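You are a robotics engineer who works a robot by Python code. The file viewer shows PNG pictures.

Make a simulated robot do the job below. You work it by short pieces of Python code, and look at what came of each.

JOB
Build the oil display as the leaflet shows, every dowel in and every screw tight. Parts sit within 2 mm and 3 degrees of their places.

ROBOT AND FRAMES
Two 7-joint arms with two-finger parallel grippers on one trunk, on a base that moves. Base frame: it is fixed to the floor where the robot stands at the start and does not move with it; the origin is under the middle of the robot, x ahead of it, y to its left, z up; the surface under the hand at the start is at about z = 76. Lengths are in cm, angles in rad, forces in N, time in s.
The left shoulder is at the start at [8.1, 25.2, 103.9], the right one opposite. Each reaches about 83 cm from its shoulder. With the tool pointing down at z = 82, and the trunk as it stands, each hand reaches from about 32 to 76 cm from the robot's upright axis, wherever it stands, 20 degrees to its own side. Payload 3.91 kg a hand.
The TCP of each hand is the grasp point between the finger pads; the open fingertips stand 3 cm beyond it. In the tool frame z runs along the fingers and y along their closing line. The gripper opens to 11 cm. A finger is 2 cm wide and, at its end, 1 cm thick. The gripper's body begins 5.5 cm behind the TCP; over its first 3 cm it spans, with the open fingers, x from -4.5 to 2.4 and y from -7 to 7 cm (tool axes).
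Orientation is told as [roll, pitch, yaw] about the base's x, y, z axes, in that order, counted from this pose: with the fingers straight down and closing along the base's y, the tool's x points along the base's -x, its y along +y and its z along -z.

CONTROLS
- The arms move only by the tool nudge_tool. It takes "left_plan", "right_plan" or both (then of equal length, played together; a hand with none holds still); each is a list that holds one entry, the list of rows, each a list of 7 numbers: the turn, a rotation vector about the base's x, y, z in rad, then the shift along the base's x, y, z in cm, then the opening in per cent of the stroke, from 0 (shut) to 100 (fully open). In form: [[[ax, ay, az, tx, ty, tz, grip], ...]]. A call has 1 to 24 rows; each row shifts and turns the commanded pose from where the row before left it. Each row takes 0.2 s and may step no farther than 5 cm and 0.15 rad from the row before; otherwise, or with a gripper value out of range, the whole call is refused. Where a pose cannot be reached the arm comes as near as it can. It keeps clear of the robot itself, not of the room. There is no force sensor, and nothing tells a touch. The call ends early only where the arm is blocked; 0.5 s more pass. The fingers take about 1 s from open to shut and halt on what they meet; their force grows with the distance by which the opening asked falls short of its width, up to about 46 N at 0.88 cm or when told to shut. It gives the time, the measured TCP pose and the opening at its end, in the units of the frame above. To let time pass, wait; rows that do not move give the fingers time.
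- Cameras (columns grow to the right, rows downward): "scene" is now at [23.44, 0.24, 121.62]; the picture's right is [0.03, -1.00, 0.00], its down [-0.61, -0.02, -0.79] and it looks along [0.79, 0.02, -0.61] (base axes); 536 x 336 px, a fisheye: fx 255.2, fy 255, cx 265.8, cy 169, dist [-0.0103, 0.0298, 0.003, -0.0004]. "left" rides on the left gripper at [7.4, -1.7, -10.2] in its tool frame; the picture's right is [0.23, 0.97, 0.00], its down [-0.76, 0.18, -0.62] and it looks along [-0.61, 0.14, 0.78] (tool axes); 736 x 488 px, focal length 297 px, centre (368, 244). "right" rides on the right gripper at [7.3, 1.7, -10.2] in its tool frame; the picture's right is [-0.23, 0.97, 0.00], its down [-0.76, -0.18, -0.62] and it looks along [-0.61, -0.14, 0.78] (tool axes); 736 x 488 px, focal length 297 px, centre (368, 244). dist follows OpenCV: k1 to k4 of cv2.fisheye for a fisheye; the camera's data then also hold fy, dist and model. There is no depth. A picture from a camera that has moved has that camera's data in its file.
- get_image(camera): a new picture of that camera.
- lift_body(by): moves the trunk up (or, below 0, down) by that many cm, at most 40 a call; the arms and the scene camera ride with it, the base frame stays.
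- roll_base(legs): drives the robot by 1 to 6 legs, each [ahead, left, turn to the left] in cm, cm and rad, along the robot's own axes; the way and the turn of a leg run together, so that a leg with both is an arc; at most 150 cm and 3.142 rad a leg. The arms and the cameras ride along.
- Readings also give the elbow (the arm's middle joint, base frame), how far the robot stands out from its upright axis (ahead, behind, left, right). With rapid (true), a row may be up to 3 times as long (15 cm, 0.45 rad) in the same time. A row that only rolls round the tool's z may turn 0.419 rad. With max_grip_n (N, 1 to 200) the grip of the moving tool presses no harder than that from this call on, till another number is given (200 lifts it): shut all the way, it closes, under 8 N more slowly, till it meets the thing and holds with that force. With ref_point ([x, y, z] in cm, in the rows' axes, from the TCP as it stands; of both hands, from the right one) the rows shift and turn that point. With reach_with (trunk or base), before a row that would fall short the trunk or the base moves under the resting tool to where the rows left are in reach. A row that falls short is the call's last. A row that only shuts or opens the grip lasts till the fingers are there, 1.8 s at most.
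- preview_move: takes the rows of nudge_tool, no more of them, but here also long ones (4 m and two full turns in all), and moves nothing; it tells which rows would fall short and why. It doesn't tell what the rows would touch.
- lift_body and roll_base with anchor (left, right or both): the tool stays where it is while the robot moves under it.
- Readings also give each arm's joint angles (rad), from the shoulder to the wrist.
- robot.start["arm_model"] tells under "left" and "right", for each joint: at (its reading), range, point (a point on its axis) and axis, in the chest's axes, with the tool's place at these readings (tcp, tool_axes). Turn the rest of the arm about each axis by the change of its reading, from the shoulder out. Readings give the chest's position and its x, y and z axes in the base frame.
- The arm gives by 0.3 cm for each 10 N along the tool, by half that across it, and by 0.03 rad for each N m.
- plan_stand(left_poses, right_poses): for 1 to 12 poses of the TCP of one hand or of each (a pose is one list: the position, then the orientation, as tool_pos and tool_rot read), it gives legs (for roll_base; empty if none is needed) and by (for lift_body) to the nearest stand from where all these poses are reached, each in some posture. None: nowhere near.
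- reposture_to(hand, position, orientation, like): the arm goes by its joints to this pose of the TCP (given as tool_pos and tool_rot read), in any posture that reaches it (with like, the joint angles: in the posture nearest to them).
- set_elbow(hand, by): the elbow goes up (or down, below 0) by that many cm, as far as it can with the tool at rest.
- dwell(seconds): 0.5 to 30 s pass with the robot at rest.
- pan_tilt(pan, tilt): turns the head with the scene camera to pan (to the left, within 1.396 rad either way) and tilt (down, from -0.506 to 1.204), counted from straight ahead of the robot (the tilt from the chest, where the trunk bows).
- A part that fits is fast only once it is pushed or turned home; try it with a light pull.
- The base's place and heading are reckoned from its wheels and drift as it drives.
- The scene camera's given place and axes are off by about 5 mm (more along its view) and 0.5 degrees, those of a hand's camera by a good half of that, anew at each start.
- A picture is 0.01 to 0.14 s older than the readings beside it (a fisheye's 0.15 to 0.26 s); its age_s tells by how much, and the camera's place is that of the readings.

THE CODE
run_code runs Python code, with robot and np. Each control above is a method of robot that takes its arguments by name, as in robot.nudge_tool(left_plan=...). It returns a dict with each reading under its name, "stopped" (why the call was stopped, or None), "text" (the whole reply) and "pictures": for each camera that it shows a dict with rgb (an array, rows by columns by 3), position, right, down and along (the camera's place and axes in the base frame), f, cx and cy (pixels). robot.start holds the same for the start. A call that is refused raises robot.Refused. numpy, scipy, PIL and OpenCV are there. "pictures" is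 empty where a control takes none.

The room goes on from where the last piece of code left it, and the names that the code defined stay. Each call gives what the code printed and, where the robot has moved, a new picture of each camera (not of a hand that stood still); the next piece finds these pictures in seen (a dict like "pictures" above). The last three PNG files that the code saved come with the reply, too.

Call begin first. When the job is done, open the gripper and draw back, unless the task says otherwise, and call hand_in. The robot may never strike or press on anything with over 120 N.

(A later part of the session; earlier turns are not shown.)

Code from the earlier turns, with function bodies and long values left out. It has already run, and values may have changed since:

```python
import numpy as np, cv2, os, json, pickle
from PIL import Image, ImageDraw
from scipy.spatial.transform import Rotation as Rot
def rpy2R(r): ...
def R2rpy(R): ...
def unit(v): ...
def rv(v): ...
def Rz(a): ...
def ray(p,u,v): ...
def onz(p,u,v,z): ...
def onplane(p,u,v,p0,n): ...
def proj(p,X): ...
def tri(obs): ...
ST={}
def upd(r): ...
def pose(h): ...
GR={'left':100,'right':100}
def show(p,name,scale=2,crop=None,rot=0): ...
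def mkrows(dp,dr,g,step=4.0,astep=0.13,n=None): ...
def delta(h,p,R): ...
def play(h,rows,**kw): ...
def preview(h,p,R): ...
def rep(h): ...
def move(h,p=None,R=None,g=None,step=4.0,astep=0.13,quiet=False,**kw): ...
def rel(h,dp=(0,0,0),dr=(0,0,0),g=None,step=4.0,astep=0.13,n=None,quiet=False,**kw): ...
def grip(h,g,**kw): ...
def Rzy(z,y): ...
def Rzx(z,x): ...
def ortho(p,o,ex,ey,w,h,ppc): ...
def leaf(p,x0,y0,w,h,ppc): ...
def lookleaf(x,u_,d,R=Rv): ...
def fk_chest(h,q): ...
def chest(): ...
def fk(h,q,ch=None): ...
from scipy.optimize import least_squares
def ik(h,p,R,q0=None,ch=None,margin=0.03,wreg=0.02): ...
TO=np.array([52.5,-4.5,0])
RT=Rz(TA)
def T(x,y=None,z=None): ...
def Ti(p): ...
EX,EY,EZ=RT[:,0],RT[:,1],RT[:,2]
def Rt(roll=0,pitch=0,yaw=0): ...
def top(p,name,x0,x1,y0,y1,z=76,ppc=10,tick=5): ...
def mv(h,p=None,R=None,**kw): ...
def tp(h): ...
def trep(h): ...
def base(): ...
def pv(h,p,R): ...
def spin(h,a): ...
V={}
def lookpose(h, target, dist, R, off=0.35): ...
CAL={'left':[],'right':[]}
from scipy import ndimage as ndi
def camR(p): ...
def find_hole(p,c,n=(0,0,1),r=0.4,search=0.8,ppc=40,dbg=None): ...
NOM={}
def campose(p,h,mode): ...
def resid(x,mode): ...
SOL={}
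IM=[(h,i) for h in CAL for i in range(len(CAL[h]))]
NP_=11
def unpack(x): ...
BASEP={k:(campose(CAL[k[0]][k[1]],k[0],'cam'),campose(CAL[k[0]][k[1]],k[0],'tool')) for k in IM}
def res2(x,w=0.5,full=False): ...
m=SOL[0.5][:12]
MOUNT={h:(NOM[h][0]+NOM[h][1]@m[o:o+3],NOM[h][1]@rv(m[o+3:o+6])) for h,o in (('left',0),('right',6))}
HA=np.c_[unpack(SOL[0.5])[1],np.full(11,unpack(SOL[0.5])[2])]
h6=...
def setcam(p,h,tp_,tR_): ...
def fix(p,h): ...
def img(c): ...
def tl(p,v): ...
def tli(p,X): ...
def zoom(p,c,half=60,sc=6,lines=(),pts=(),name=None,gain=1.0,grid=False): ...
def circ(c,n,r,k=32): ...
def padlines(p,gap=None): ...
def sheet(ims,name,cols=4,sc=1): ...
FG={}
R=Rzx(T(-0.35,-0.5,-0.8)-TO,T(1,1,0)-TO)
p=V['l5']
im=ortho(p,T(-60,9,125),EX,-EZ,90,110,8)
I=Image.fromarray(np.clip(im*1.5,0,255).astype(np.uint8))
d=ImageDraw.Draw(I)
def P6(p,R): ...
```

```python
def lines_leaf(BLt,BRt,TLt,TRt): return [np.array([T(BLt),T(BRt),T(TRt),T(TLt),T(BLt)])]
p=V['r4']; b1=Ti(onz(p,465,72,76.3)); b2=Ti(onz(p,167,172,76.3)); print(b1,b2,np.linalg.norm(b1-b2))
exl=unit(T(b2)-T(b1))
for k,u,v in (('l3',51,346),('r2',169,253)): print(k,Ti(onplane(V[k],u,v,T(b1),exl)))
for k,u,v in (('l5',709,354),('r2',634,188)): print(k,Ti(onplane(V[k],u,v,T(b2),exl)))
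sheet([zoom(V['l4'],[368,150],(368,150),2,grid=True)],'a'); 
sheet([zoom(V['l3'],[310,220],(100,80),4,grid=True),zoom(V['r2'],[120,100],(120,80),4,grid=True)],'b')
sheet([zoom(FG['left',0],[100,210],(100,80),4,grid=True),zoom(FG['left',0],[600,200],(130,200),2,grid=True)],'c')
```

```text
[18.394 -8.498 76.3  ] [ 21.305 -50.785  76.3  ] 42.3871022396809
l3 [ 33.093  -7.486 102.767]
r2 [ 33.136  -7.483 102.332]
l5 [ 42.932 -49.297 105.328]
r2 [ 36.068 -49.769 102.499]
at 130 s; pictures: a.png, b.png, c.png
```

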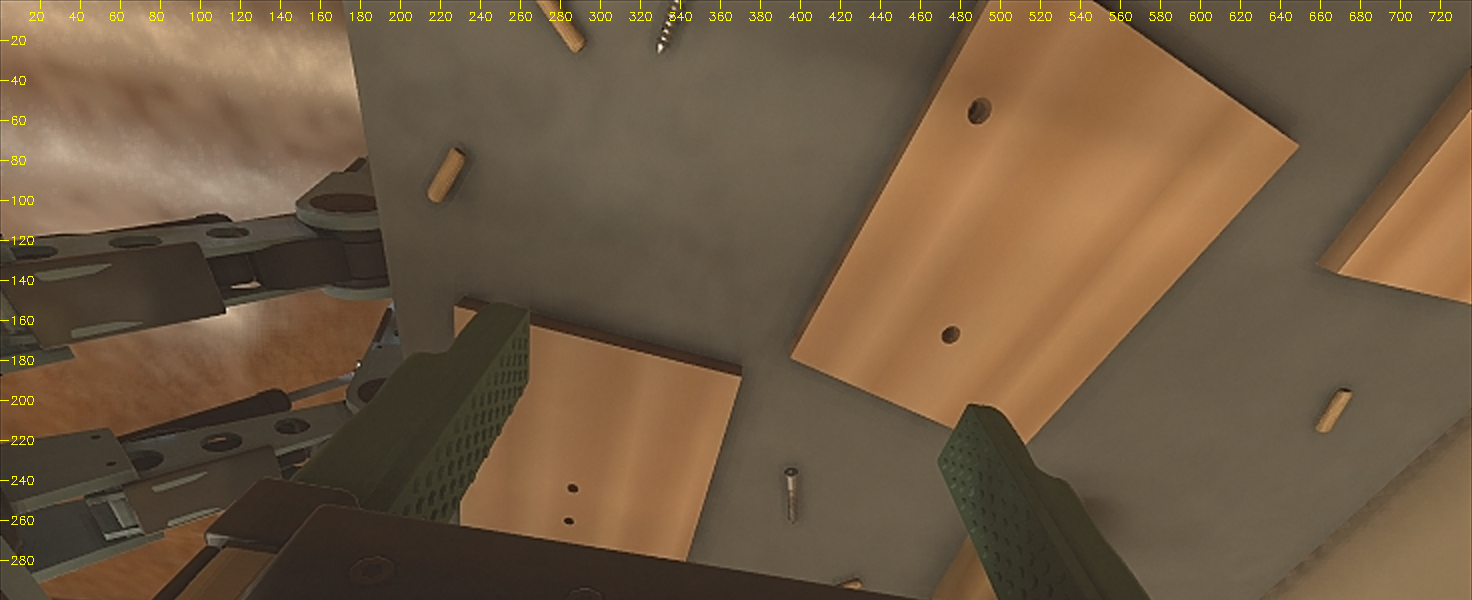

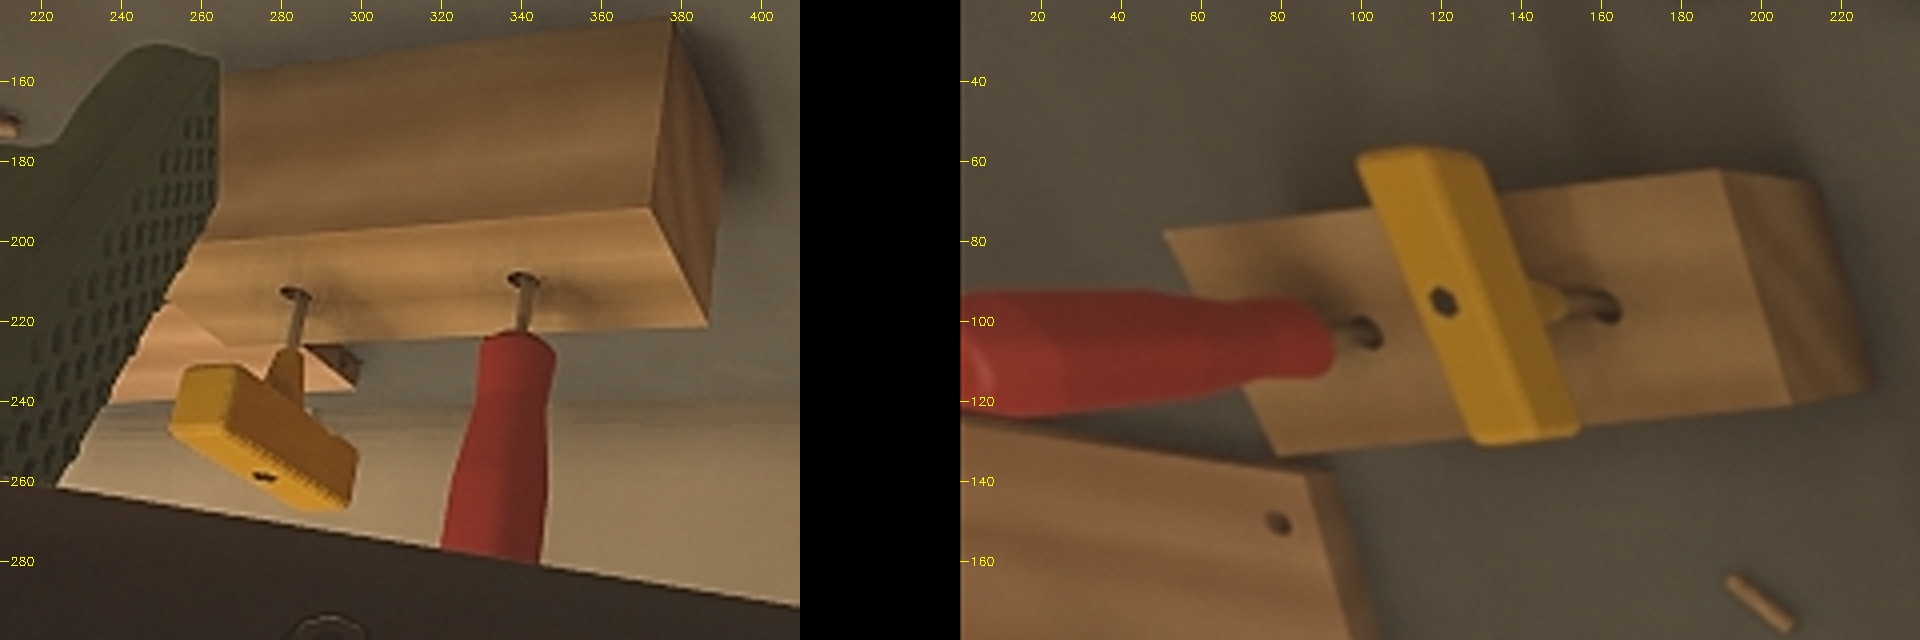

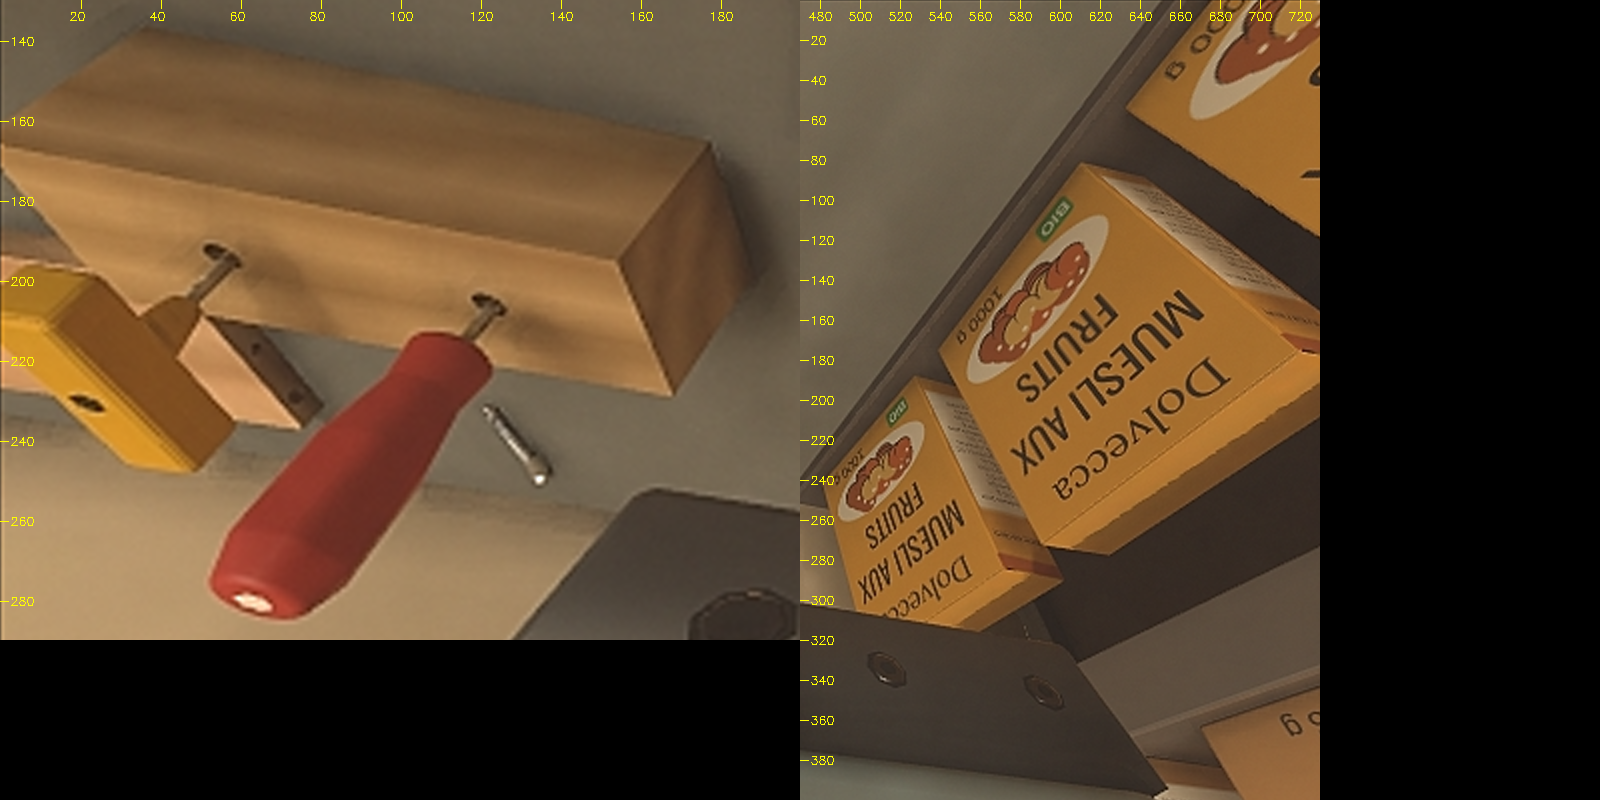

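```python
F=FG['left',0]
def t3(name,obs):
    X,e=tri(obs); print(name,Ti(X),e); return X
KEYTOP=t3('key top',[(V['l3'],275.7,258.7),(V['r2'],120.3,95.3),(F,21.5,230.5)])
KEYHOLE=t3('key hole',[(V['l3'],283.5,213),(V['r2'],161,96.3),(F,55.5,193.3)])
t3('red hole',[(V['l3'],340.5,209.7),(V['r2'],101,103),(F,122,206)])
print('red top',Ti(onplane(F,63,280,T(47.2,9,0),EX)))
t3('blk FL top',[(V['l3'],372,191.5),(V['r2'],78.7,134),(F,154,194.5)])
t3('blk BL top',[(V['l3'],386.5,221),(V['r2'],50.5,77.5),(F,168,228.5)])
print('blk R',Ti(onz(V['r2'],189.5,62,83)),Ti(onz(V['r2'],207.5,121,83)))
# store shelf: the same box corners in two left views
show(V['l1'],'a',1.5); show(V['l2'],'b',1.5)
# legs
t3('thigh hole L mid',[(V['l4'],67,120.5),(V['l5'],250,111)])
t3('thigh hole L low',[(V['l4'],113.5,116),(V['l5'],265,83)])
t3('thigh plate L corner',[(V['l4'],113,157),(V['l5'],287.5,116)])
t3('thigh hole R',[(V['l4'],110.5,220.5),(V['l5'],322,158)])
```

```text
key top [47.414  0.331 89.806] [0.23, 0.48, 0.2]
key hole [47.098 -0.006 83.152] [0.22, 0.2, 0.08]
red hole [47.085  8.532 83.211] [0.24, 0.55, 0.33]
red top [47.2    8.843 95.739]
blk FL top [43.542 13.823 83.187] [0.48, 0.43, 0.1]
blk BL top [50.604 13.747 83.164] [0.5, 0.84, 0.08]
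blk R [50.558 -5.261 83.   ] [43.516 -5.153 83.   ]
thigh hole L mid [-31.47   11.093  54.727] [0.06, 0.04]
thigh hole L low [-25.439  12.12   51.26 ] [0.1, 0.07]
thigh plate L corner [-25.352   5.557  55.079] [1.25, 0.85]
thigh hole R [-28.77   -9.077  57.261] [0.42, 0.27]
at 130 s; pictures: a.png, b.png
```

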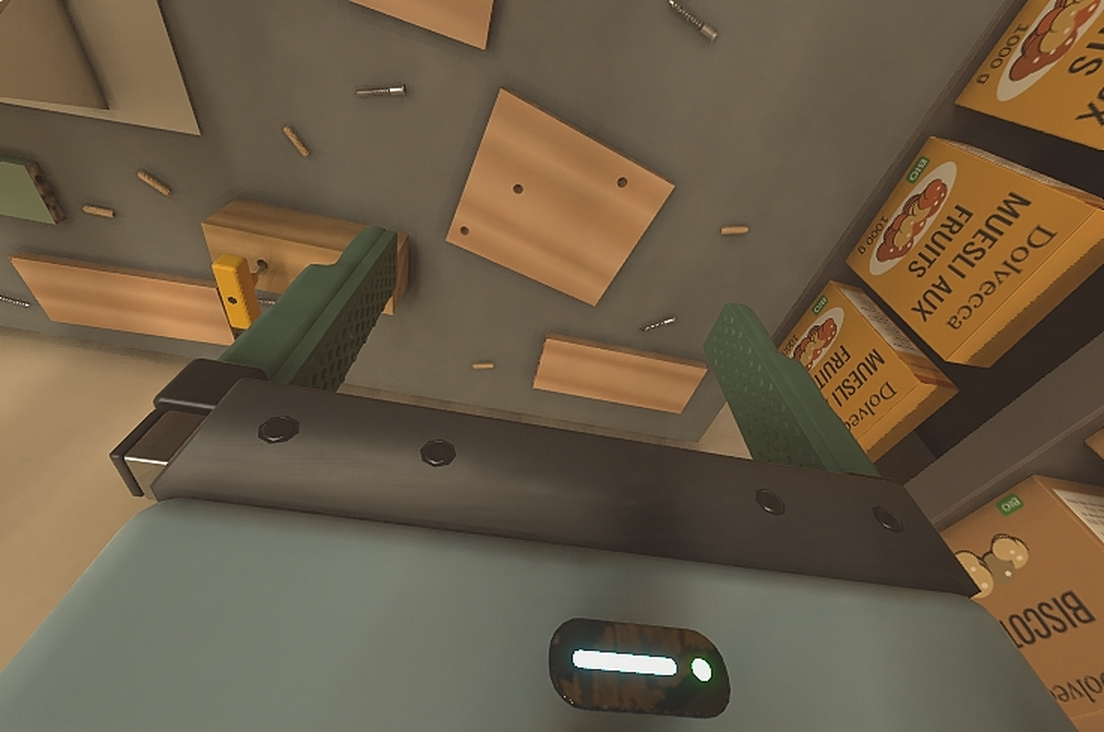

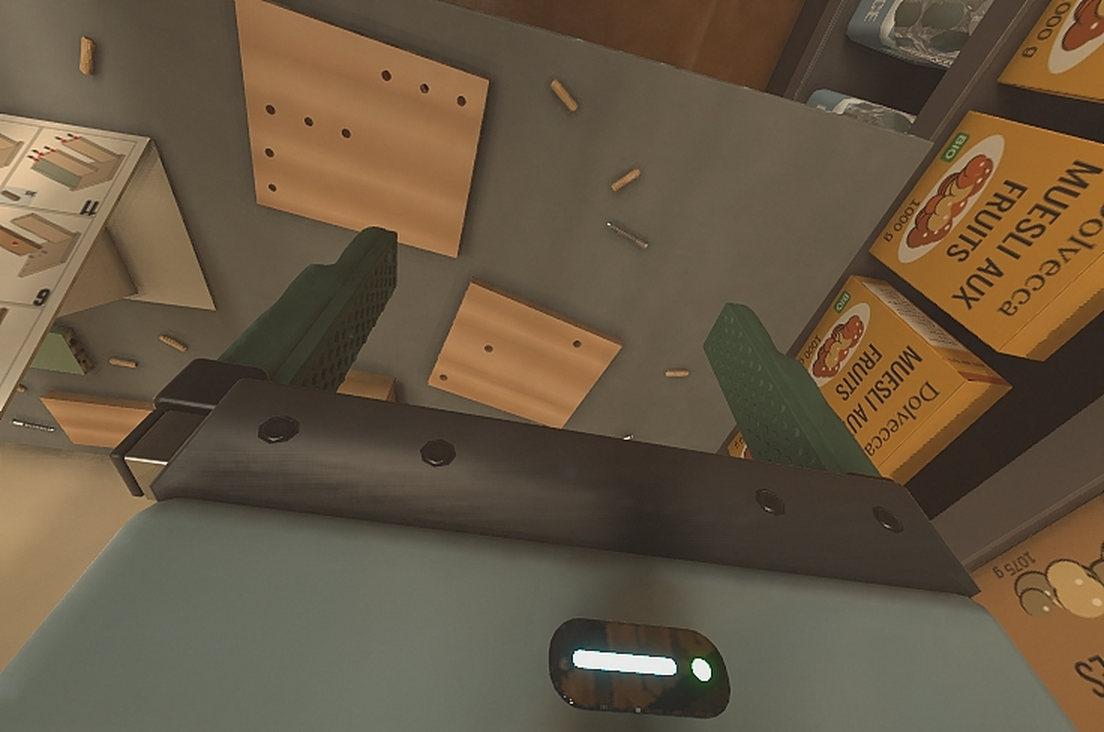

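```python
t3('box corner',[(V['l1'],932/1.5,137/1.5),(V['l2'],851/1.5,275/1.5),(F,611,82)])
t3('box top',[(V['l1'],948/1.5,362/1.5),(F,591,272)])
t3('upper box',[(V['l1'],1035/1.5,475/1.5),(F,670,364)])
h7=r'''
LEAF=np.array([[18.4,-8.5,76.3],[21.3,-50.8,76.3],[36.1,-49.8,102.6],[33.1,-7.5,102.6]])
def sd_box(P,c,hs,R=np.eye(3)):
    q=np.abs((P-c)@R)-hs
    return np.linalg.norm(np.maximum(q,0),axis=-1)+np.minimum(q.max(-1),0)
def sd_seg(P,a,b):
    a=np.array(a,float);b=np.array(b,float); t=np.clip((P-a)@(b-a)/((b-a)@(b-a)),0,1)
    return np.linalg.norm(P-a-t[:,None]*(b-a),axis=1)
_e1=unit(LEAF[1]-LEAF[0]);_e2=unit(LEAF[3]-LEAF[0]);_RL=np.stack([_e1,_e2,np.cross(_e1,_e2)],1)
OBST={
 'leaflet':lambda P:sd_box(P,LEAF.mean(0),np.array([21.3,15.2,0.4]),_RL),
 'gusset':lambda P:np.minimum(sd_seg(P,[37,-15.8,76],[31,-16.2,96]),sd_seg(P,[38.8,-41.2,76],[32.5,-41.6,96]))-0.4,
 'wall':lambda P:71.0-P[:,0],
 'store':lambda P:66.5-P[:,1],
 'block':lambda P:sd_box(P,np.array([47.05,4.3,79.6]),np.array([3.6,9.6,3.6])),
 'red':lambda P:sd_seg(P,[47.1,8.6,83],[47.2,8.8,94.5])-1.6,
 'key':lambda P:sd_box(P,np.array([47.4,0.3,86.5]),np.array([4.2,1.3,3.4])),
 'table':lambda P:sd_box(P,np.array([36.2,-0.5,74.6]),np.array([34.3,64.3,1.5])),
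}
def spheres(h,q,ch=None,gap=3.0):
    p,R,pts,ax=fk(h,q,ch); S=[];N=[]
    def cap(a,b,r,n,nm):
        for t in np.linspace(0,1,n): S.append(np.r_[a+(b-a)*t,r if np.isscalar(r) else np.interp(t,r[0],r[1])]); N.append(nm)
    cap(pts[1],pts[3],6.0,7,'upper'); cap(pts[3],pts[4],5.8,3,'elbow')
    cap(pts[4],pts[5],([0,0.25,0.55,0.72,0.86,1],[4.2,5,6.4,6.4,4.6,4.6]),12,'fore')
    cap(pts[5]-ax[5]*2,pts[5]+ax[5]*2,4.2,2,'wrist')
    cap(pts[5],p-R[:,2]*13,4.3,3,'wrist')
    sg=-1 if h=='left' else 1
    for y in (-5.5,-2,2,5.5):
        for x in (-3,0.9):
            for z in (-7,-10): S.append(np.r_[p+R@[x,y,z],2.0]); N.append('body')
    S.append(np.r_[p+R@[8.2,1.9*sg,-11.3],2.7]); N.append('cam'); S.append(np.r_[p+R@[5,1.2*sg,-13.5],1.8]); N.append('cam')
    for s_ in (1,-1):
        for z in (-4.5,-3,-1.5,0,1.2,2.2): S.append(np.r_[p+R@[0,s_*(gap/2+0.6),z],1.0 if z<2 else 0.8]); N.append('finger')
    S=np.array(S); S[:,:3]=Ti(S[:,:3]); return S,np.array(N)
def clear(h,q=None,ch=None,gap=None,skip=(),top=1):
    q=ST[h+'_joint angles'] if q is None else q
    S,N=spheres(h,q,ch,ST[h+'_finger_gap'] if gap is None else gap); out=[]
    for k,f in OBST.items():
        if k in skip: continue
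        d=f(S[:,:3])-S[:,3]
        if k=='table': d[N=='finger']=99
        i=d.argmin(); out.append((round(float(d[i]),1),k,str(N[i])))
    out.sort(); return out[0] if top==1 else out[:top]
def mkchest(x,y,hd,z):
    cx=np.interp(z,[95,104.9,112.6,123.3,126.3],[7.0,6.35,4.9,1.0,-0.5]); pit=np.interp(z,[95,104.9,112.6,123.3,126.3],[0.66,0.587,0.498,0.262,0.15])
    Rh=RT@Rz(hd); return T(x,y,z)+Rh@[cx,0,0],Rh@rv([0,pit,0])
def best_ik(h,p,R,ch,gap=3,seeds=None,skip=()):
    out=[]
    for q0 in seeds or ([2,0.3,-1.4,1.2,1.5,-1.2,1.0],[2,0.1,-0.4,1.0,0.5,-1.5,0],[2.4,0.5,-2.2,1.2,2,-0.8,1.0],[2,1.0,-1.5,1.2,1.5,-1.2,1.0]):
        q,e=ik(h,p,R,q0,ch)
        if e<0.1: out.append((clear(h,q,ch,gap,skip),q))
    out.sort(key=lambda o:-o[0][0]); return out[0] if out else None
def graspR(axis_yaw,tilt=0,roll=0):
    # tool x (horizontal part) against the direction axis_yaw; tilt>0: fingers point toward that direction; roll about it
    return RT@Rz(axis_yaw)@rv([roll,0,0])@rpy2R([0,-tilt,0])
'''
open('h7.py','w').write(h7); exec(h7)
print(clear('left',top=3),clear('right',top=3))
import itertools,time
t0=time.time()
items={'rail':(48.3,-38,0,7.6),'railL':(48,-30,0,7.6),'shelf2':(62,-21,0,10.6)}
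for nm,(x,y,_,gap) in items.items():
    res=[]
    for h,by,hd,z,(yaw,tilt) in itertools.product(['right','left'],[-15,-35,-55],[0],[112,122],[(1.57,0),(-1.57,0),(-1.57,0.6),(1.57,0.6)]):
        R=graspR(yaw,tilt); pt=T(x,y,76.4)-R[:,2]*3
        b=best_ik(h,pt,R,mkchest(-3,by,hd,z),gap,seeds=([2,0.3,-1.4,1.2,1.5,-1.2,1.0],[2.4,0.5,-2.2,1.2,2,-0.8,0]))
        if b: res.append((b[0],h,by,hd,z,yaw,tilt,b[1].round(2)))
    res.sort(key=lambda r:-r[0][0]); print(nm); [print('  ',r) for r in res[:5]]
print(time.time()-t0)
```

```text
box corner [21.662 78.287 60.208] [0.47, 0.61, 0.46]
box top [40.457 79.205 85.05 ] [0.61, 0.66]
upper box [47.009 92.227 94.821] [12.06, 13.24]
[(5.6, 'store', 'upper'), (20.1, 'table', 'cam'), (29.2, 'block', 'finger')] [(16.3, 'leaflet', 'finger'), (17.5, 'gusset', 'finger'), (33.0, 'table', 'upper')]
rail
   ((4.5, 'gusset', 'finger'), 'right', -35, 0, 112, 1.57, 0.6, array([ 1.65,  0.57, -1.47,  1.62,  1.55, -0.95, -0.64]))
   ((4.5, 'gusset', 'finger'), 'right', -55, 0, 112, 1.57, 0.6, array([ 1.7 ,  0.02, -1.54,  1.21,  1.47, -0.91, -0.46]))
   ((4.5, 'gusset', 'finger'), 'right', -55, 0, 122, 1.57, 0.6, array([ 1.31, -0.18, -1.47,  0.66,  1.56, -0.85, -0.93]))
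   ((4.3, 'leaflet', 'fore'), 'right', -35, 0, 122, 1.57, 0.6, array([ 1.29,  0.41, -1.46,  1.23,  1.61, -0.87, -0.96]))
   ((3.8, 'leaflet', 'fore'), 'right', -15, 0, 112, -1.57, 0.6, array([ 2.34,  0.12, -2.54,  1.56,  1.73, -1.25,  2.83]))
railL
   ((4.4, 'leaflet', 'fore'), 'left', -35, 0, 112, 1.57, 0, array([ 2.44, -0.03, -2.54,  1.54,  2.2 , -0.71,  2.64]))
   ((4.1, 'leaflet', 'fore'), 'right', -15, 0, 112, -1.57, 0.6, array([ 2.33, -0.1 , -2.54,  1.43,  1.9 , -1.26,  2.83]))
   ((3.9, 'leaflet', 'fore'), 'right', -35, 0, 112, 1.57, 0.6, array([ 1.69,  0.37, -1.53,  1.53,  1.49, -0.92, -0.51]))
   ((3.9, 'red', 'elbow'), 'left', -15, 0, 112, -1.57, 0.6, array([ 1.91,  0.06, -1.85,  1.29,  1.75, -0.68, -0.46]))
   ((3.7, 'leaflet', 'fore'), 'right', -55, 0, 112, 1.57, 0.6, array([ 1.69, -0.25, -1.52,  0.88,  1.49, -0.91, -0.54]))
shelf2
   ((1.5, 'red', 'elbow'), 'left', -15, 0, 112, -1.57, 0.6, array([ 1.86, -0.06, -1.81,  0.53,  2.25, -1.  , -1.23]))
   ((1.5, 'wall', 'body'), 'left', -35, 0, 112, 1.57, 0, array([ 2.2 ,  0.06, -2.51,  0.86,  2.37, -1.02,  2.07]))
   ((1.5, 'wall', 'body'), 'left', -35, 0, 112, -1.57, 0.6, array([ 1.91,  0.43, -1.84,  0.87,  2.3 , -1.03, -1.4 ]))
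   ((1.5, 'wall', 'body'), 'left', -55, 0, 112, 1.57, 0, array([ 2.21,  0.42, -2.51,  0.9 ,  2.31, -1.02,  1.77]))
   ((1.5, 'wall', 'body'), 'left', -55, 0, 112, 1.57, 0.6, array([ 2.14,  0.18, -2.54,  0.87,  1.77, -1.26,  2.23]))
31.22576332092285
at 130 s; pictures: none, as the robot has not moved
```

```python
OBST['store']=lambda P:75.0-P[:,1]
mv('left',[22,40,102],Rt(0,-0.2,-0.5)); trep('left')
R=Rt(0,-0.1,0.5); pt=lookpose('right',T(14,9,77.7),22,R); move('right',pt,R,quiet=True); trep('right')
HAidx=[0,2,3,4,5,6,7]
def shift_by_holes(p):
    ds=[]
    for j in range(8):
        d=find_hole(p,HA[j],r=0.38,search=0.4)
        if d and d['score']>0.2 and d['rms']<0.03 and d['dark']<0.1: ds.append((j,d['uv']))
    def f(x): return np.concatenate([proj(p,HA[j]-x)-uv for j,uv in ds])
    return least_squares(f,np.zeros(3)).x,len(ds)
cum=np.zeros(3); p0=None; Rfix=None
for st in [(0,0,0),(0.1,0,0),(0.1,0,0),(0.1,0,0),(-0.1,0,0),(-0.1,0,0),(0,0.05,0),(0,0.05,0),(0,-0.1,0),(0,0,-0.2),(0,0,0.2),(2,0,0),(-2,0,0),(0,0,0)]:
    rel('right',dp=RT@np.array(st,float),quiet=True); cum+=st
    p=img('right')
    if p0 is None: p0=dict(p)
    pp=setcam(dict(p),'right',p0['tp']+RT@cum,p0['tR'])
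    e,n=shift_by_holes(pp)
    print(st,'vision-cmd',(e@RT).round(3),n,'read-cmd',((p['tp']-pp['tp'])@RT).round(2),'raw',((p['raw'][2]-pp['tp'])@RT).round(2),ST['time'])
```

```text
left T [ 22.176  40.025 102.11 ] [-0.004 -0.204 -0.5  ] gap 11.0 q [1.972, 1.293, -1.206, 1.862, 1.616, -1.642, 0.08] elb [ -7.72   55.517 112.09 ] t 133.5
right T [13.177  8.45  88.23 ] [-0.006 -0.099  0.505] gap 10.98 q [1.936, -0.002, -1.602, 1.717, 1.349, -1.527, 1.213] elb [ 12.938 -23.275 107.67 ] t 135.7
(0, 0, 0) vision-cmd [ 0.016  0.037 -0.047] 8 read-cmd [0. 0. 0.] raw [-0.02 -0.02 -0.03] 135.9
(0.1, 0, 0) vision-cmd [ 0.032  0.043 -0.031] 8 read-cmd [0.04 0.01 0.01] raw [ 0.08  0.01 -0.03] 136.4
(0.1, 0, 0) vision-cmd [ 0.033  0.044 -0.034] 8 read-cmd [ 0.04 -0.   -0.07] raw [ 0.08  0.03 -0.03] 136.9
(0.1, 0, 0) vision-cmd [ 0.044  0.043 -0.134] 8 read-cmd [ 0.11  0.07 -0.1 ] raw [ 0.12  0.03 -0.14] 137.6
(-0.1, 0, 0) vision-cmd [-0.002  0.046 -0.069] 8 read-cmd [-0.06  0.09 -0.05] raw [-0.09  0.09 -0.08] 138.1
(-0.1, 0, 0) vision-cmd [-0.006  0.043 -0.07 ] 8 read-cmd [-0.04 -0.02 -0.08] raw [-0.06 -0.03 -0.03] 138.6
(0, 0.05, 0) vision-cmd [-0.011 -0.006 -0.074] 8 read-cmd [-0.04 -0.08 -0.08] raw [-0.06 -0.08 -0.03] 138.9
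(0, 0.05, 0) vision-cmd [-0.015  0.046 -0.075] 8 read-cmd [-0.04  0.09 -0.06] raw [-0.11  0.12 -0.07] 139.3
(0, -0.1, 0) vision-cmd [-0.014  0.051 -0.074] 8 read-cmd [-0.07  0.06 -0.08] raw [-0.03  0.03 -0.07] 139.8
(0, 0, -0.2) vision-cmd [-0.014  0.042 -0.121] 8 read-cmd [-0.02  0.03 -0.06] raw [ 0.   -0.02 -0.08] 140.4
(0, 0, 0.2) vision-cmd [-0.02   0.054 -0.126] 8 read-cmd [-0.05  0.01 -0.19] raw [-0.11  0.04 -0.2 ] 140.8
(2, 0, 0) vision-cmd [-0.04   0.029 -0.103] 8 read-cmd [-0.11 -0.08 -0.09] raw [-0.12 -0.02 -0.17] 141.5
(-2, 0, 0) vision-cmd [-0.053  0.043 -0.072] 8 read-cmd [-0.17  0.02 -0.05] raw [-0.06 -0.05 -0.02] 142.1
(0, 0, 0) vision-cmd [-0.024  0.03  -0.101] 8 read-cmd [-0.13  0.02 -0.07] raw [-0.03 -0.05 -0.04] 142.4
at 142 s; pictures: scene, right, left
```

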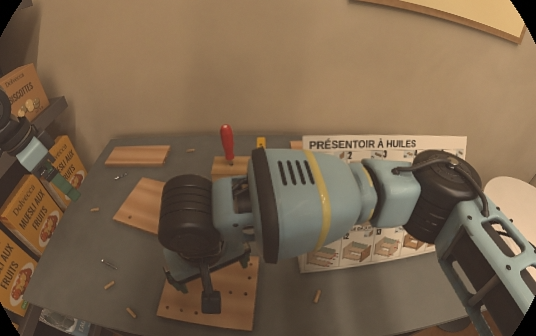

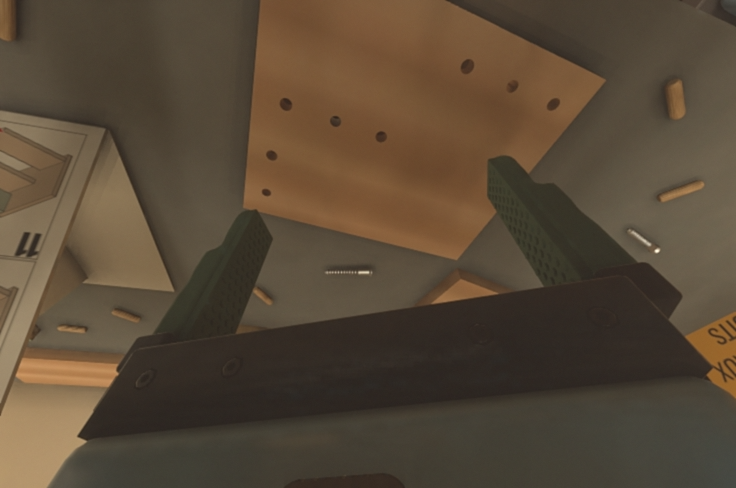

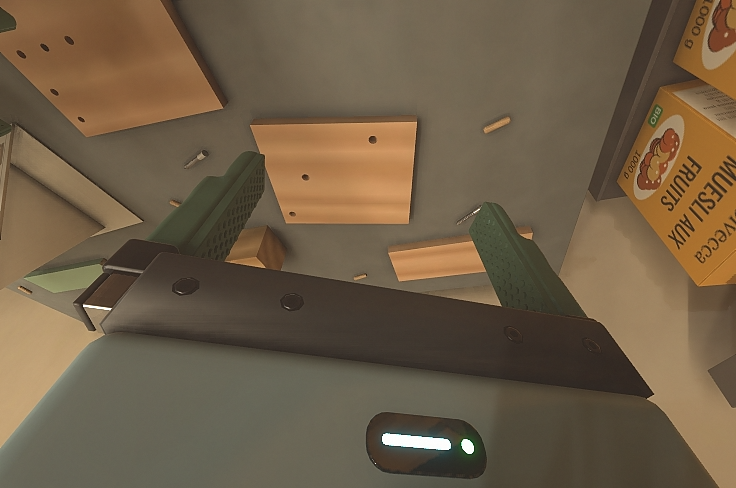

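```python
h8=r'''
ZT=76.1
CMD={}
def meas(h):
    p=img(h); return p['tp'],p['tR']
def sync(h): CMD[h]=meas(h)
def dev(h,m=None):
    p,R=m or pose(h); return (p-CMD[h][0])@RT, Rot.from_matrix(R@CMD[h][1].T).as_rotvec()@RT
class Halt(Exception): pass
def go(h,p=None,R=None,g=None,step=4.0,astep=0.13,free=True,n=None,ref=None,**kw):
    # p in the base frame. ref: point in the tool frame that goes straight (p is then that point's goal)
    if g is not None: GR[h]=g
    p0,Rc=CMD[h]; R=Rc if R is None else R; ref=np.zeros(3) if ref is None else np.array(ref,float)
    a0=p0+Rc@ref; a1=a0 if p is None else np.array(p,float)
    dr=Rot.from_matrix(R@Rc.T).as_rotvec()
    if n is None: n=max(1,int(np.ceil((np.linalg.norm(a1-a0)+np.linalg.norm(np.cross(dr,Rc@ref)))/step-1e-9)),int(np.ceil(np.linalg.norm(dr)/astep-1e-9)))
    P=[a0+(a1-a0)*i/n-rv(dr*i/n)@Rc@ref for i in range(n+1)]
    rows=[[float(x) for x in list(dr/n)+list(P[i+1]-P[i])]+[float(GR[h])] for i in range(n)]
    r=play(h,rows,**kw); CMD[h]=(P[-1],R)
    e,er=dev(h)
    if r.get('stopped') or 'short' in r['text'] or (free and (np.linalg.norm(e)>0.6 or np.linalg.norm(er)>0.03)):
        print('DEV',h,e,er,[l for l in r['text'].splitlines() if 'short' in l or 'block' in l]); trep(h); sync(h); raise Halt()
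    if free: CMD[h]=(CMD[h][0]+0.2*RT@e,rv(0.2*RT@er)@R)
    return r
def gt(h,p=None,R=None,**kw): return go(h,None if p is None else T(p),R,**kw)
def by(h,d,**kw): return go(h,CMD[h][0]+RT@np.array(d,float),None,**kw)
def roll(h,a,**kw):
    n=int(np.ceil(abs(a)/0.4)); z=CMD[h][1][:,2]
    r=play(h,[[float(x) for x in z*a/n]+[0,0,0,float(GR[h])]]*n,**kw); CMD[h]=(CMD[h][0],rv(z*a)@CMD[h][1])
    if r.get('stopped') or 'short' in r['text']: print(r['text'][:300]); sync(h); raise Halt()
    return r
def gr(h,cm,N=None):
    GR[h]=float(np.clip(cm/11*100,0,100)); kw={} if N is None else {'max_grip_n':N}
    r=play(h,[[0,0,0,0,0,0,GR[h]]],**kw); return ST[h+'_finger_gap']
def repo(h,p,R,like=None):
    kw={} if like is None else {'like':[float(x) for x in like]}
    r=upd(robot.reposture_to(hand=h,position=[float(x) for x in p],orientation=[float(x) for x in R2rpy(R)],**kw)); CMD[h]=(np.array(p,float),R)
    e,er=dev(h)
    if np.linalg.norm(e)>0.4 or np.linalg.norm(er)>0.02: print('repo dev',e,er); sync(h)
    return r
def drive(x=None,y=None,hd=None,**kw):
    b,h0=base(); d=np.array([0 if x is None else x-b[0],0 if y is None else y-b[1],0])@Rz(h0)
    legs=[[float(d[0]),float(d[1]),0.]] if np.linalg.norm(d)>0.2 else []
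    if hd is not None and abs(hd-h0)>0.01: legs.append([0,0,float(hd-h0)])
    t=ST['time']; r=upd(robot.roll_base(legs=legs,**kw)); print('base',base(),'took',round(ST['time']-t,1)); sync('left'); sync('right'); return r
def trunk(z,**kw):
    r=upd(robot.lift_body(by=float(z-ST['chest position'][2]),**kw)); sync('left'); sync('right'); print('chest',Ti(ST['chest position'])); return r
def cylpts(a,b,r,ch=0.08,k=24):
    u=unit(b-a); return np.vstack([circ(a,u,r-ch,k),circ(a+u*ch,u,r,k),circ(b-u*ch,u,r,k),circ(b,u,r-ch,k)])
def hull(p,pts):
    uv=proj(p,pts); return uv[cv2.convexHull(uv.astype(np.float32),returnPoints=False)[:,0]]
def hull_sd(H,px):
    e=np.roll(H,-1,0)-H; L=np.linalg.norm(e,axis=1); ok=L>1e-4; nrm=np.stack([e[:,1],-e[:,0]],1)[ok]/L[ok,None]; H0=H[ok]
    if ((H.mean(0)-H0)*nrm).sum(1).mean()>0: nrm=-nrm
    return (px@nrm.T-(H0*nrm).sum(1)).max(1)
def chroma(rgb):
    a=rgb.astype(np.float32); return (a[...,0]-a[...,2])/(a.sum(-1)+15)
def isgreen(rgb):
    a=cv2.GaussianBlur(rgb.astype(np.float32),(0,0),0.8); return a[...,1]>a[...,0]*0.97
def find_dowel(p,c,z=None,search=3.0,L=3.0,r=0.4,name=None):
    z=ZT+r if z is None else z; ppc=20; w=2*search+2
    c=np.array(c,float); o=T(c[0]-w/2,c[1]-w/2,z); a=ortho(p,o,EX,EY,w,w,ppc); ch=chroma(a)
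    bg=np.median(ch); m=(ch>bg+0.07).astype(np.uint8); n,lab,st,cen=cv2.connectedComponentsWithStats(m)
    cand=[i for i in range(1,n) if 1.2<st[i,4]/ppc**2<6]
    i=min(cand,key=lambda i:np.linalg.norm(cen[i]-w*ppc/2)); yy,xx=np.nonzero(lab==i); P=np.c_[xx,yy]/ppc
    ev,evec=np.linalg.eigh(np.cov(P.T)); x0=np.r_[P.mean(0)+c[:2]-w/2,np.arctan2(evec[1,1],evec[0,1]),L,r]
    def pts(x):
        u=np.array([np.cos(x[2]),np.sin(x[2]),0])*x[3]/2; cc=np.array([x[0],x[1],z]); return cylpts(T(cc-u),T(cc+u),x[4])
    H=hull(p,pts(x0)); lo=np.maximum(H.min(0)-5,0).astype(int); hi=np.minimum(H.max(0)+6,[735,487]).astype(int)
    yy,xx=np.mgrid[lo[1]:hi[1],lo[0]:hi[0]]; px=np.c_[xx.ravel(),yy.ravel()].astype(float); rgb=p['rgb'][lo[1]:hi[1],lo[0]:hi[0]]
    cv=chroma(rgb).ravel(); sd=hull_sd(H,px); ok=(sd<4)&~cv2.dilate(isgreen(rgb).astype(np.uint8),np.ones((3,3))).astype(bool).ravel()
    f0=np.median(cv[ok&(sd>2)]); f1=np.median(cv[ok&(sd<-1)]); mk=np.clip((cv-f0)/(f1-f0),0,1)[ok]; px=px[ok]
    f=least_squares(lambda x:1/(1+np.exp(np.clip(hull_sd(hull(p,pts(x)),px)/0.55,-30,30)))-mk,x0,diff_step=None,x_scale=[.1,.1,.05,.1,.1],max_nfev=25,jac='3-point')
    x=f.x; out=dict(c=np.array([x[0],x[1],z]),yaw=x[2],L=x[3],r=x[4],rms=float(np.sqrt(np.mean(f.fun**2))))
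    u=np.array([np.cos(x[2]),np.sin(x[2]),0]); out['lines']=[circ(T(out['c']+s*u*x[3]/2),RT@u,x[4]) for s in (1,-1)]
    if name: zoom(p,T(out['c']),45,6,out['lines'],name=name,gain=1.4)
    return out
def pd(d): print({k:(np.round(v,3) if not isinstance(v,list) else '') for k,v in d.items() if k!='lines'})
def pickR(yaw,th):
    u=RT@np.array([np.cos(yaw),np.sin(yaw),0]); return Rzx(np.sin(th)*u-np.cos(th)*EZ,u+EZ)
def wrap(a,c=0,per=2*np.pi): return (a-c+per/2)%per-per/2+c
'''
open('h8.py','w').write(h8); exec(h8)
sync('left'); sync('right')
gt('right',[12,-8,90],Rt(0,0,-0.2)); p=img('right'); d=find_dowel(p,[12.6,-11.9],name='a'); pd(d); trep('right')
for q7 in (-2,2):
    R=pickR(wrap(d['yaw'],0,np.pi),np.radians(48)); q,e=ik('right',T(d['c']+[0,0,3])-R@[-1,0,3],R,[1.8,0.5,-1.4,2,1.2,-1,q7]); print(q,e,clear('right',q,top=3))
```

```text
{'c': array([ 12.644, -11.983,  76.5  ]), 'yaw': np.float64(2.731), 'L': np.float64(2.932), 'r': np.float64(0.436), 'rms': np.float64(0.076)}
right T [12.226 -7.987 90.02 ] [ 0.007  0.001 -0.206] gap 10.98 q [1.93, 0.482, -1.538, 2.108, 1.456, -1.599, 1.824] elb [ 10.639 -38.974 108.13 ] t 144.1
[ 1.911  0.222 -2.101  2.281  0.628 -1.977 -0.583] 9.02356120362753e-05 [(4.2, 'leaflet', 'finger'), (6.6, 'table', 'body'), (16.7, 'gusset', 'elbow')]
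[-0.043 -0.371 -0.318  2.483 -0.402 -1.105  2.972] 9.559287876492423 [(6.0, 'table', 'body'), (6.3, 'leaflet', 'finger'), (20.6, 'gusset', 'cam')]
at 144 s; pictures: scene, right, a.png
```

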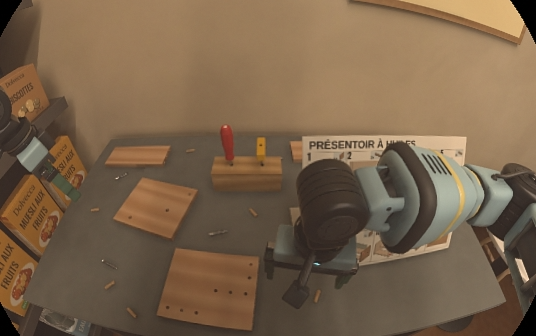

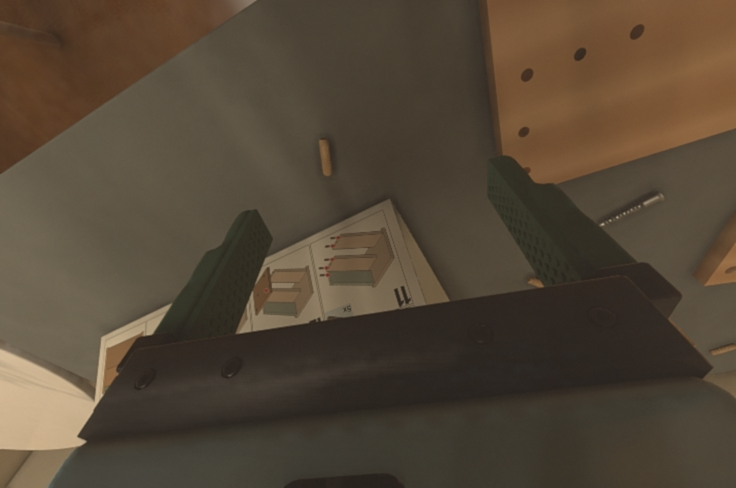

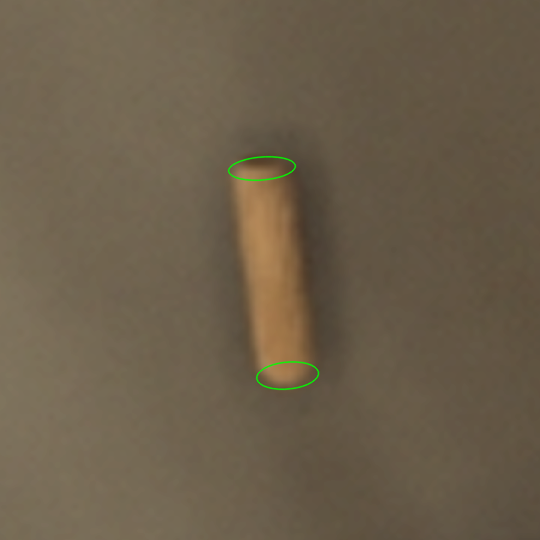

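```python
gt('right',[16,-8,95],Rt(0,0,0))
drive(x=-34,y=0)
gr('right',2); 
gt('right',[8,-5,80],Rt(0,0,0))
for z in (79.6,79.4,79.2,79.0,78.8,78.6):
    gt('right',[8,-5,z],free=False); m=meas('right'); print(z,Ti(m[0]),dev('right',m)[1])
gt('right',[8,-5,88],free=False)
gr('left',2); gt('left',[14,27,90],Rt(0,0,0)); gt('left',[14,27,80])
for z in (79.6,79.4,79.2,79.0,78.8,78.6):
    gt('left',[14,27,z],free=False); m=meas('left'); print(z,Ti(m[0]),dev('left',m)[1])
gt('left',[14,27,92],free=False)
```

```text
base (array([-33.927,  -0.341]), np.float64(-0.011233077473497)) took 1.3
79.6 [ 8.083 -5.001 79.645] [ 0.002  0.001 -0.001]
79.4 [ 8.117 -5.112 79.418] [ 0.002  0.001 -0.001]
79.2 [ 8.004 -4.951 79.233] [ 0.002  0.001 -0.001]
79.0 [ 8.074 -5.02  79.027] [ 0.     0.002 -0.002]
78.8 [ 8.011 -4.976 78.959] [ 0.002 -0.002 -0.001]
78.6 [ 8.019 -4.963 78.961] [ 0.    -0.002 -0.   ]
79.6 [14.26  27.027 79.509] [ 0.    -0.001  0.   ]
79.4 [14.248 27.022 79.339] [ 0.001 -0.003 -0.   ]
79.2 [14.216 27.028 79.188] [ 0.001 -0.001  0.   ]
79.0 [14.22  27.027 78.985] [ 0.001 -0.002  0.   ]
78.8 [14.209 27.016 78.953] [-0.    -0.003  0.   ]
78.6 [14.206 27.017 78.952] [-0.001 -0.002  0.   ]
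at 161 s; pictures: scene, right, left
```

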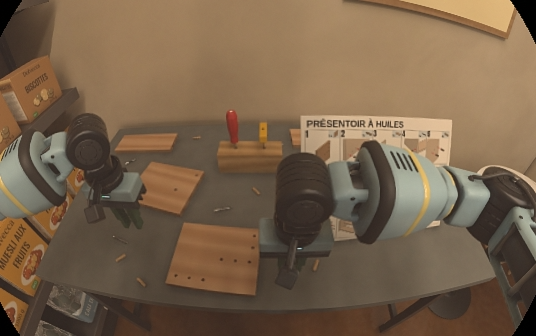

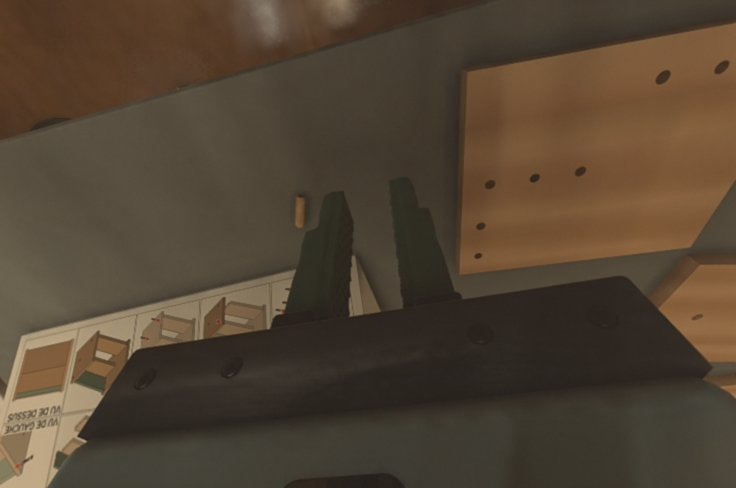

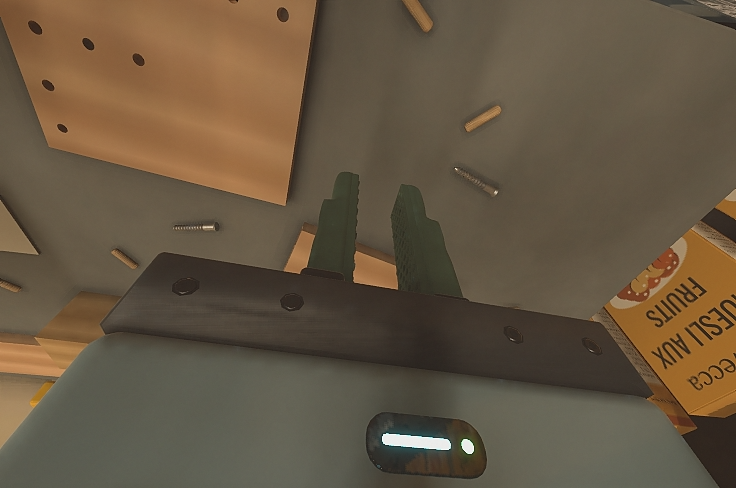

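```python
gt('left',[17,15,88]); gt('left',[17,15,81.5])
for z in (81.0,80.8,80.6,80.4,80.2):
    gt('left',[17,15,z],free=False); m=meas('left'); print(z,Ti(m[0]))
gt('left',[17,15,83],free=False); gt('left',[18,11,81.2]); gt('left',[18,11,80.3],free=False); print(Ti(meas('left')[0]))
gt('left',[17,15,92],free=False); gt('left',[20,34,98],Rt(0,0,-0.5))
```

```text
81.0 [17.155 15.002 81.003]
80.8 [17.172 15.024 80.742]
80.6 [17.136 15.149 80.606]
80.4 [17.121 15.166 80.561]
80.2 [17.127 15.174 80.56 ]
[18.115 11.101 80.578]
at 170 s; pictures: scene, left
```

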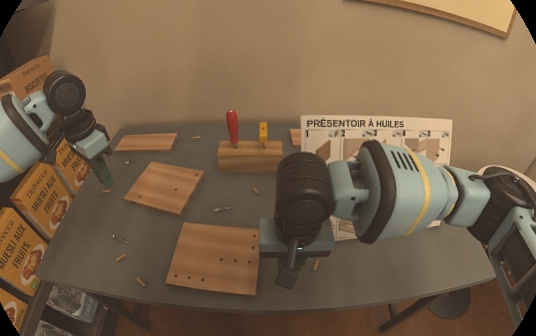

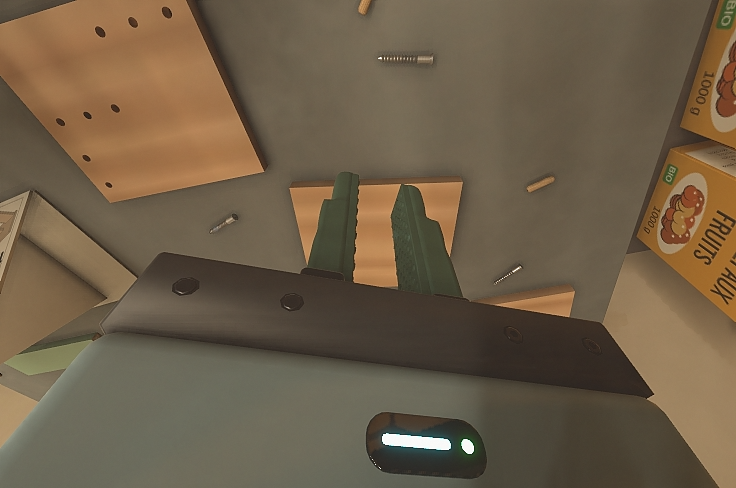

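```python
def res3(x): return np.r_[res2(x,0.5),(x[12+2*NP_]-77.6)/0.01]
f=least_squares(res3,SOL[0.5],loss='soft_l1',f_scale=2,x_scale='jac',max_nfev=30); m,P,z,D=unpack(f.x); print(f.cost,z,m.round(4))
MOUNT={h:(NOM[h][0]+NOM[h][1]@m[o:o+3],NOM[h][1]@rv(m[o+3:o+6])) for h,o in (('left',0),('right',6))}; print({h:MOUNT[h][0] for h in MOUNT})
HA=np.c_[P,np.full(11,z)]; ZT=76.0
pickle.dump(dict(NOM=NOM,MOUNT=MOUNT,HA=HA),open('cal.pkl','wb'))
h9=r'''
def edge_pts(p,a,b,nrm,rng=0.4,k=24,feat='chroma',sign=0,t0=0.06,t1=0.94,minc=0.0):
    # search across the 3D segment a-b (along nrm, 3D) for the strongest edge; gives pixels
    out=[]; ss=np.linspace(-rng,rng,int(max(21,rng*100))|1)
    rgb=p['rgb'].astype(np.float32)
    F=chroma(p['rgb'])*4 if feat=='chroma' else np.log(rgb[...,0]+rgb[...,1]+10) if feat=='lum' else (rgb[...,1]-rgb[...,0])/(rgb.sum(-1)+15)*6 if feat=='green' else np.log(rgb[...,0]+10)
    F=cv2.GaussianBlur(F,(0,0),0.7); G=cv2.dilate(isgreen(p['rgb']).astype(np.uint8),np.ones((3,3)))
    for t in np.linspace(t0,t1,k):
        P=a+(b-a)*t+np.outer(ss,nrm); uv=proj(p,P)
        if uv.min()<2 or uv[:,0].max()>733 or uv[:,1].max()>485: continue
        if feat!='green' and G[uv[:,1].round().astype(int),uv[:,0].round().astype(int)].any(): continue
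        v=0
        for dt in (-0.08,0,0.08):
            u2=proj(p,P+unit(b-a)*dt); v=v+ndi.map_coordinates(F,[u2[:,1],u2[:,0]],order=1)/3
        g=np.gradient(v); g=np.abs(g) if sign==0 else np.clip(g*sign,0,None)
        i=g.argmax()
        if i<2 or i>len(ss)-3: continue
        w=np.clip(g-0.5*g[i],0,None); j0=i;j1=i
        while j0>0 and w[j0]>0: j0-=1
        while j1<len(ss)-1 and w[j1]>0: j1+=1
        if g[j0:j1+1].sum()<minc: continue
        s_=(w[j0:j1+1]*ss[j0:j1+1]).sum()/(w[j0:j1+1].sum()+1e-12); out.append(proj(p,a+(b-a)*t+s_*nrm))
    return np.array(out).reshape(-1,2)
def linedist(p,a,b,uv):
    A,B=proj(p,np.array([a,b])); e=unit(B-A); return (uv-A)@np.array([e[1],-e[0]])
def fit_rect(ps,c,yaw,Lx,Ly,z,rng=0.5,free=False,feat='lum',verbose=True):
    # flat rectangle at height z in the table frame: centre c, its x side along yaw
    x=np.array([c[0],c[1],yaw,Lx,Ly],float)
    def cor(x):
        R=Rz(x[2]); return [T(np.array([x[0],x[1],z])+R@[sx*x[3]/2,sy*x[4]/2,0]) for sx,sy in ((1,1),(-1,1),(-1,-1),(1,-1))]
    for it in range(3):
        C=cor(x); E=[]
        for p in ps:
            for i in range(4):
                a,b=C[i],C[(i+1)%4]; n=unit(np.cross(b-a,EZ)); uv=edge_pts(p,a,b,n,rng if it==0 else 0.25,feat=feat,sign=-1,minc=0.06)
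                if len(uv)>2: E.append((p,i,uv))
        def f(y):
            xx=y if free else np.r_[y,x[3:]]; C=cor(xx); return np.concatenate([linedist(p,C[i],C[(i+1)%4],uv) for p,i,uv in E])
        s_=least_squares(f,x if free else x[:3],loss='cauchy',f_scale=0.4); x[:len(s_.x)]=s_.x
    if verbose: print('rect',x,'edges',[(i,len(uv)) for p,i,uv in E],'med',np.median(abs(s_.fun)).round(2))
    C=cor(x); return x,[np.array(C+[C[0]])]
'''
open('h9.py','w').write(h9); exec(h9)
CF=[]
for n,k in enumerate(IM):
    (c1,R1),(c2,R2)=BASEP[k]; o=0 if k[0]=='left' else 6
    c=.5*c1+.5*c2+D[n,:3]; Rc=rv(D[n,3:]+.5*Rot.from_matrix(R1@R2.T).as_rotvec())@R2
    q=dict(CAL[k[0]][k[1]]); q['position']=c+Rc@m[o:o+3]; q['right'],q['down'],q['along']=(Rc@rv(m[o+3:o+6])).T; CF.append(q)
x,L=fit_rect([CF[i] for i in (0,1,7,11,12,13,19)],[14.1,10.9],-0.071,17,20,77.6,free=True)
RA=Rz(x[2]); oA=np.array([x[0],x[1],77.6])+RA@[-x[3]/2,x[4]/2,0]
print(np.c_[(Ti(HA[:8])-oA)@RA@[0,-1,0],(Ti(HA[:8])-oA)@RA@[1,0,0]])
zoom(CF[7],T(14,11,77.6),(130,120),4,L,name='a')
```

```text
40.205937155045746 77.60177546696856 [-0.336  0.047 -0.193 -0.003 -0.004  0.002 -0.109 -0.328  0.361 -0.007  0.002  0.005]
{'left': array([  7.437,  -2.053, -10.641]), 'right': array([ 7.464,  1.645, -9.77 ])}
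rect [14.222 11.139 -0.072 17.098 20.111] edges [(0, 24), (1, 17), (2, 18), (3, 24), (0, 24), (1, 17), (2, 17), (3, 24), (0, 21), (1, 20), (2, 24), (3, 24), (0, 24), (1, 20), (2, 21), (3, 23), (0, 24), (1, 24), (2, 24), (3, 24), (0, 15), (1, 14), (2, 24), (3, 24), (0, 24), (1, 24), (2, 24), (3, 24)] med 0.09
[[ 2.022  2.215]
 [ 5.235  2.219]
 [ 8.451  2.221]
 [11.662  7.845]
 [14.875  7.844]
 [18.088  7.847]
 [18.49  11.661]
 [18.49  14.976]]
at 170 s; pictures: a.png
```

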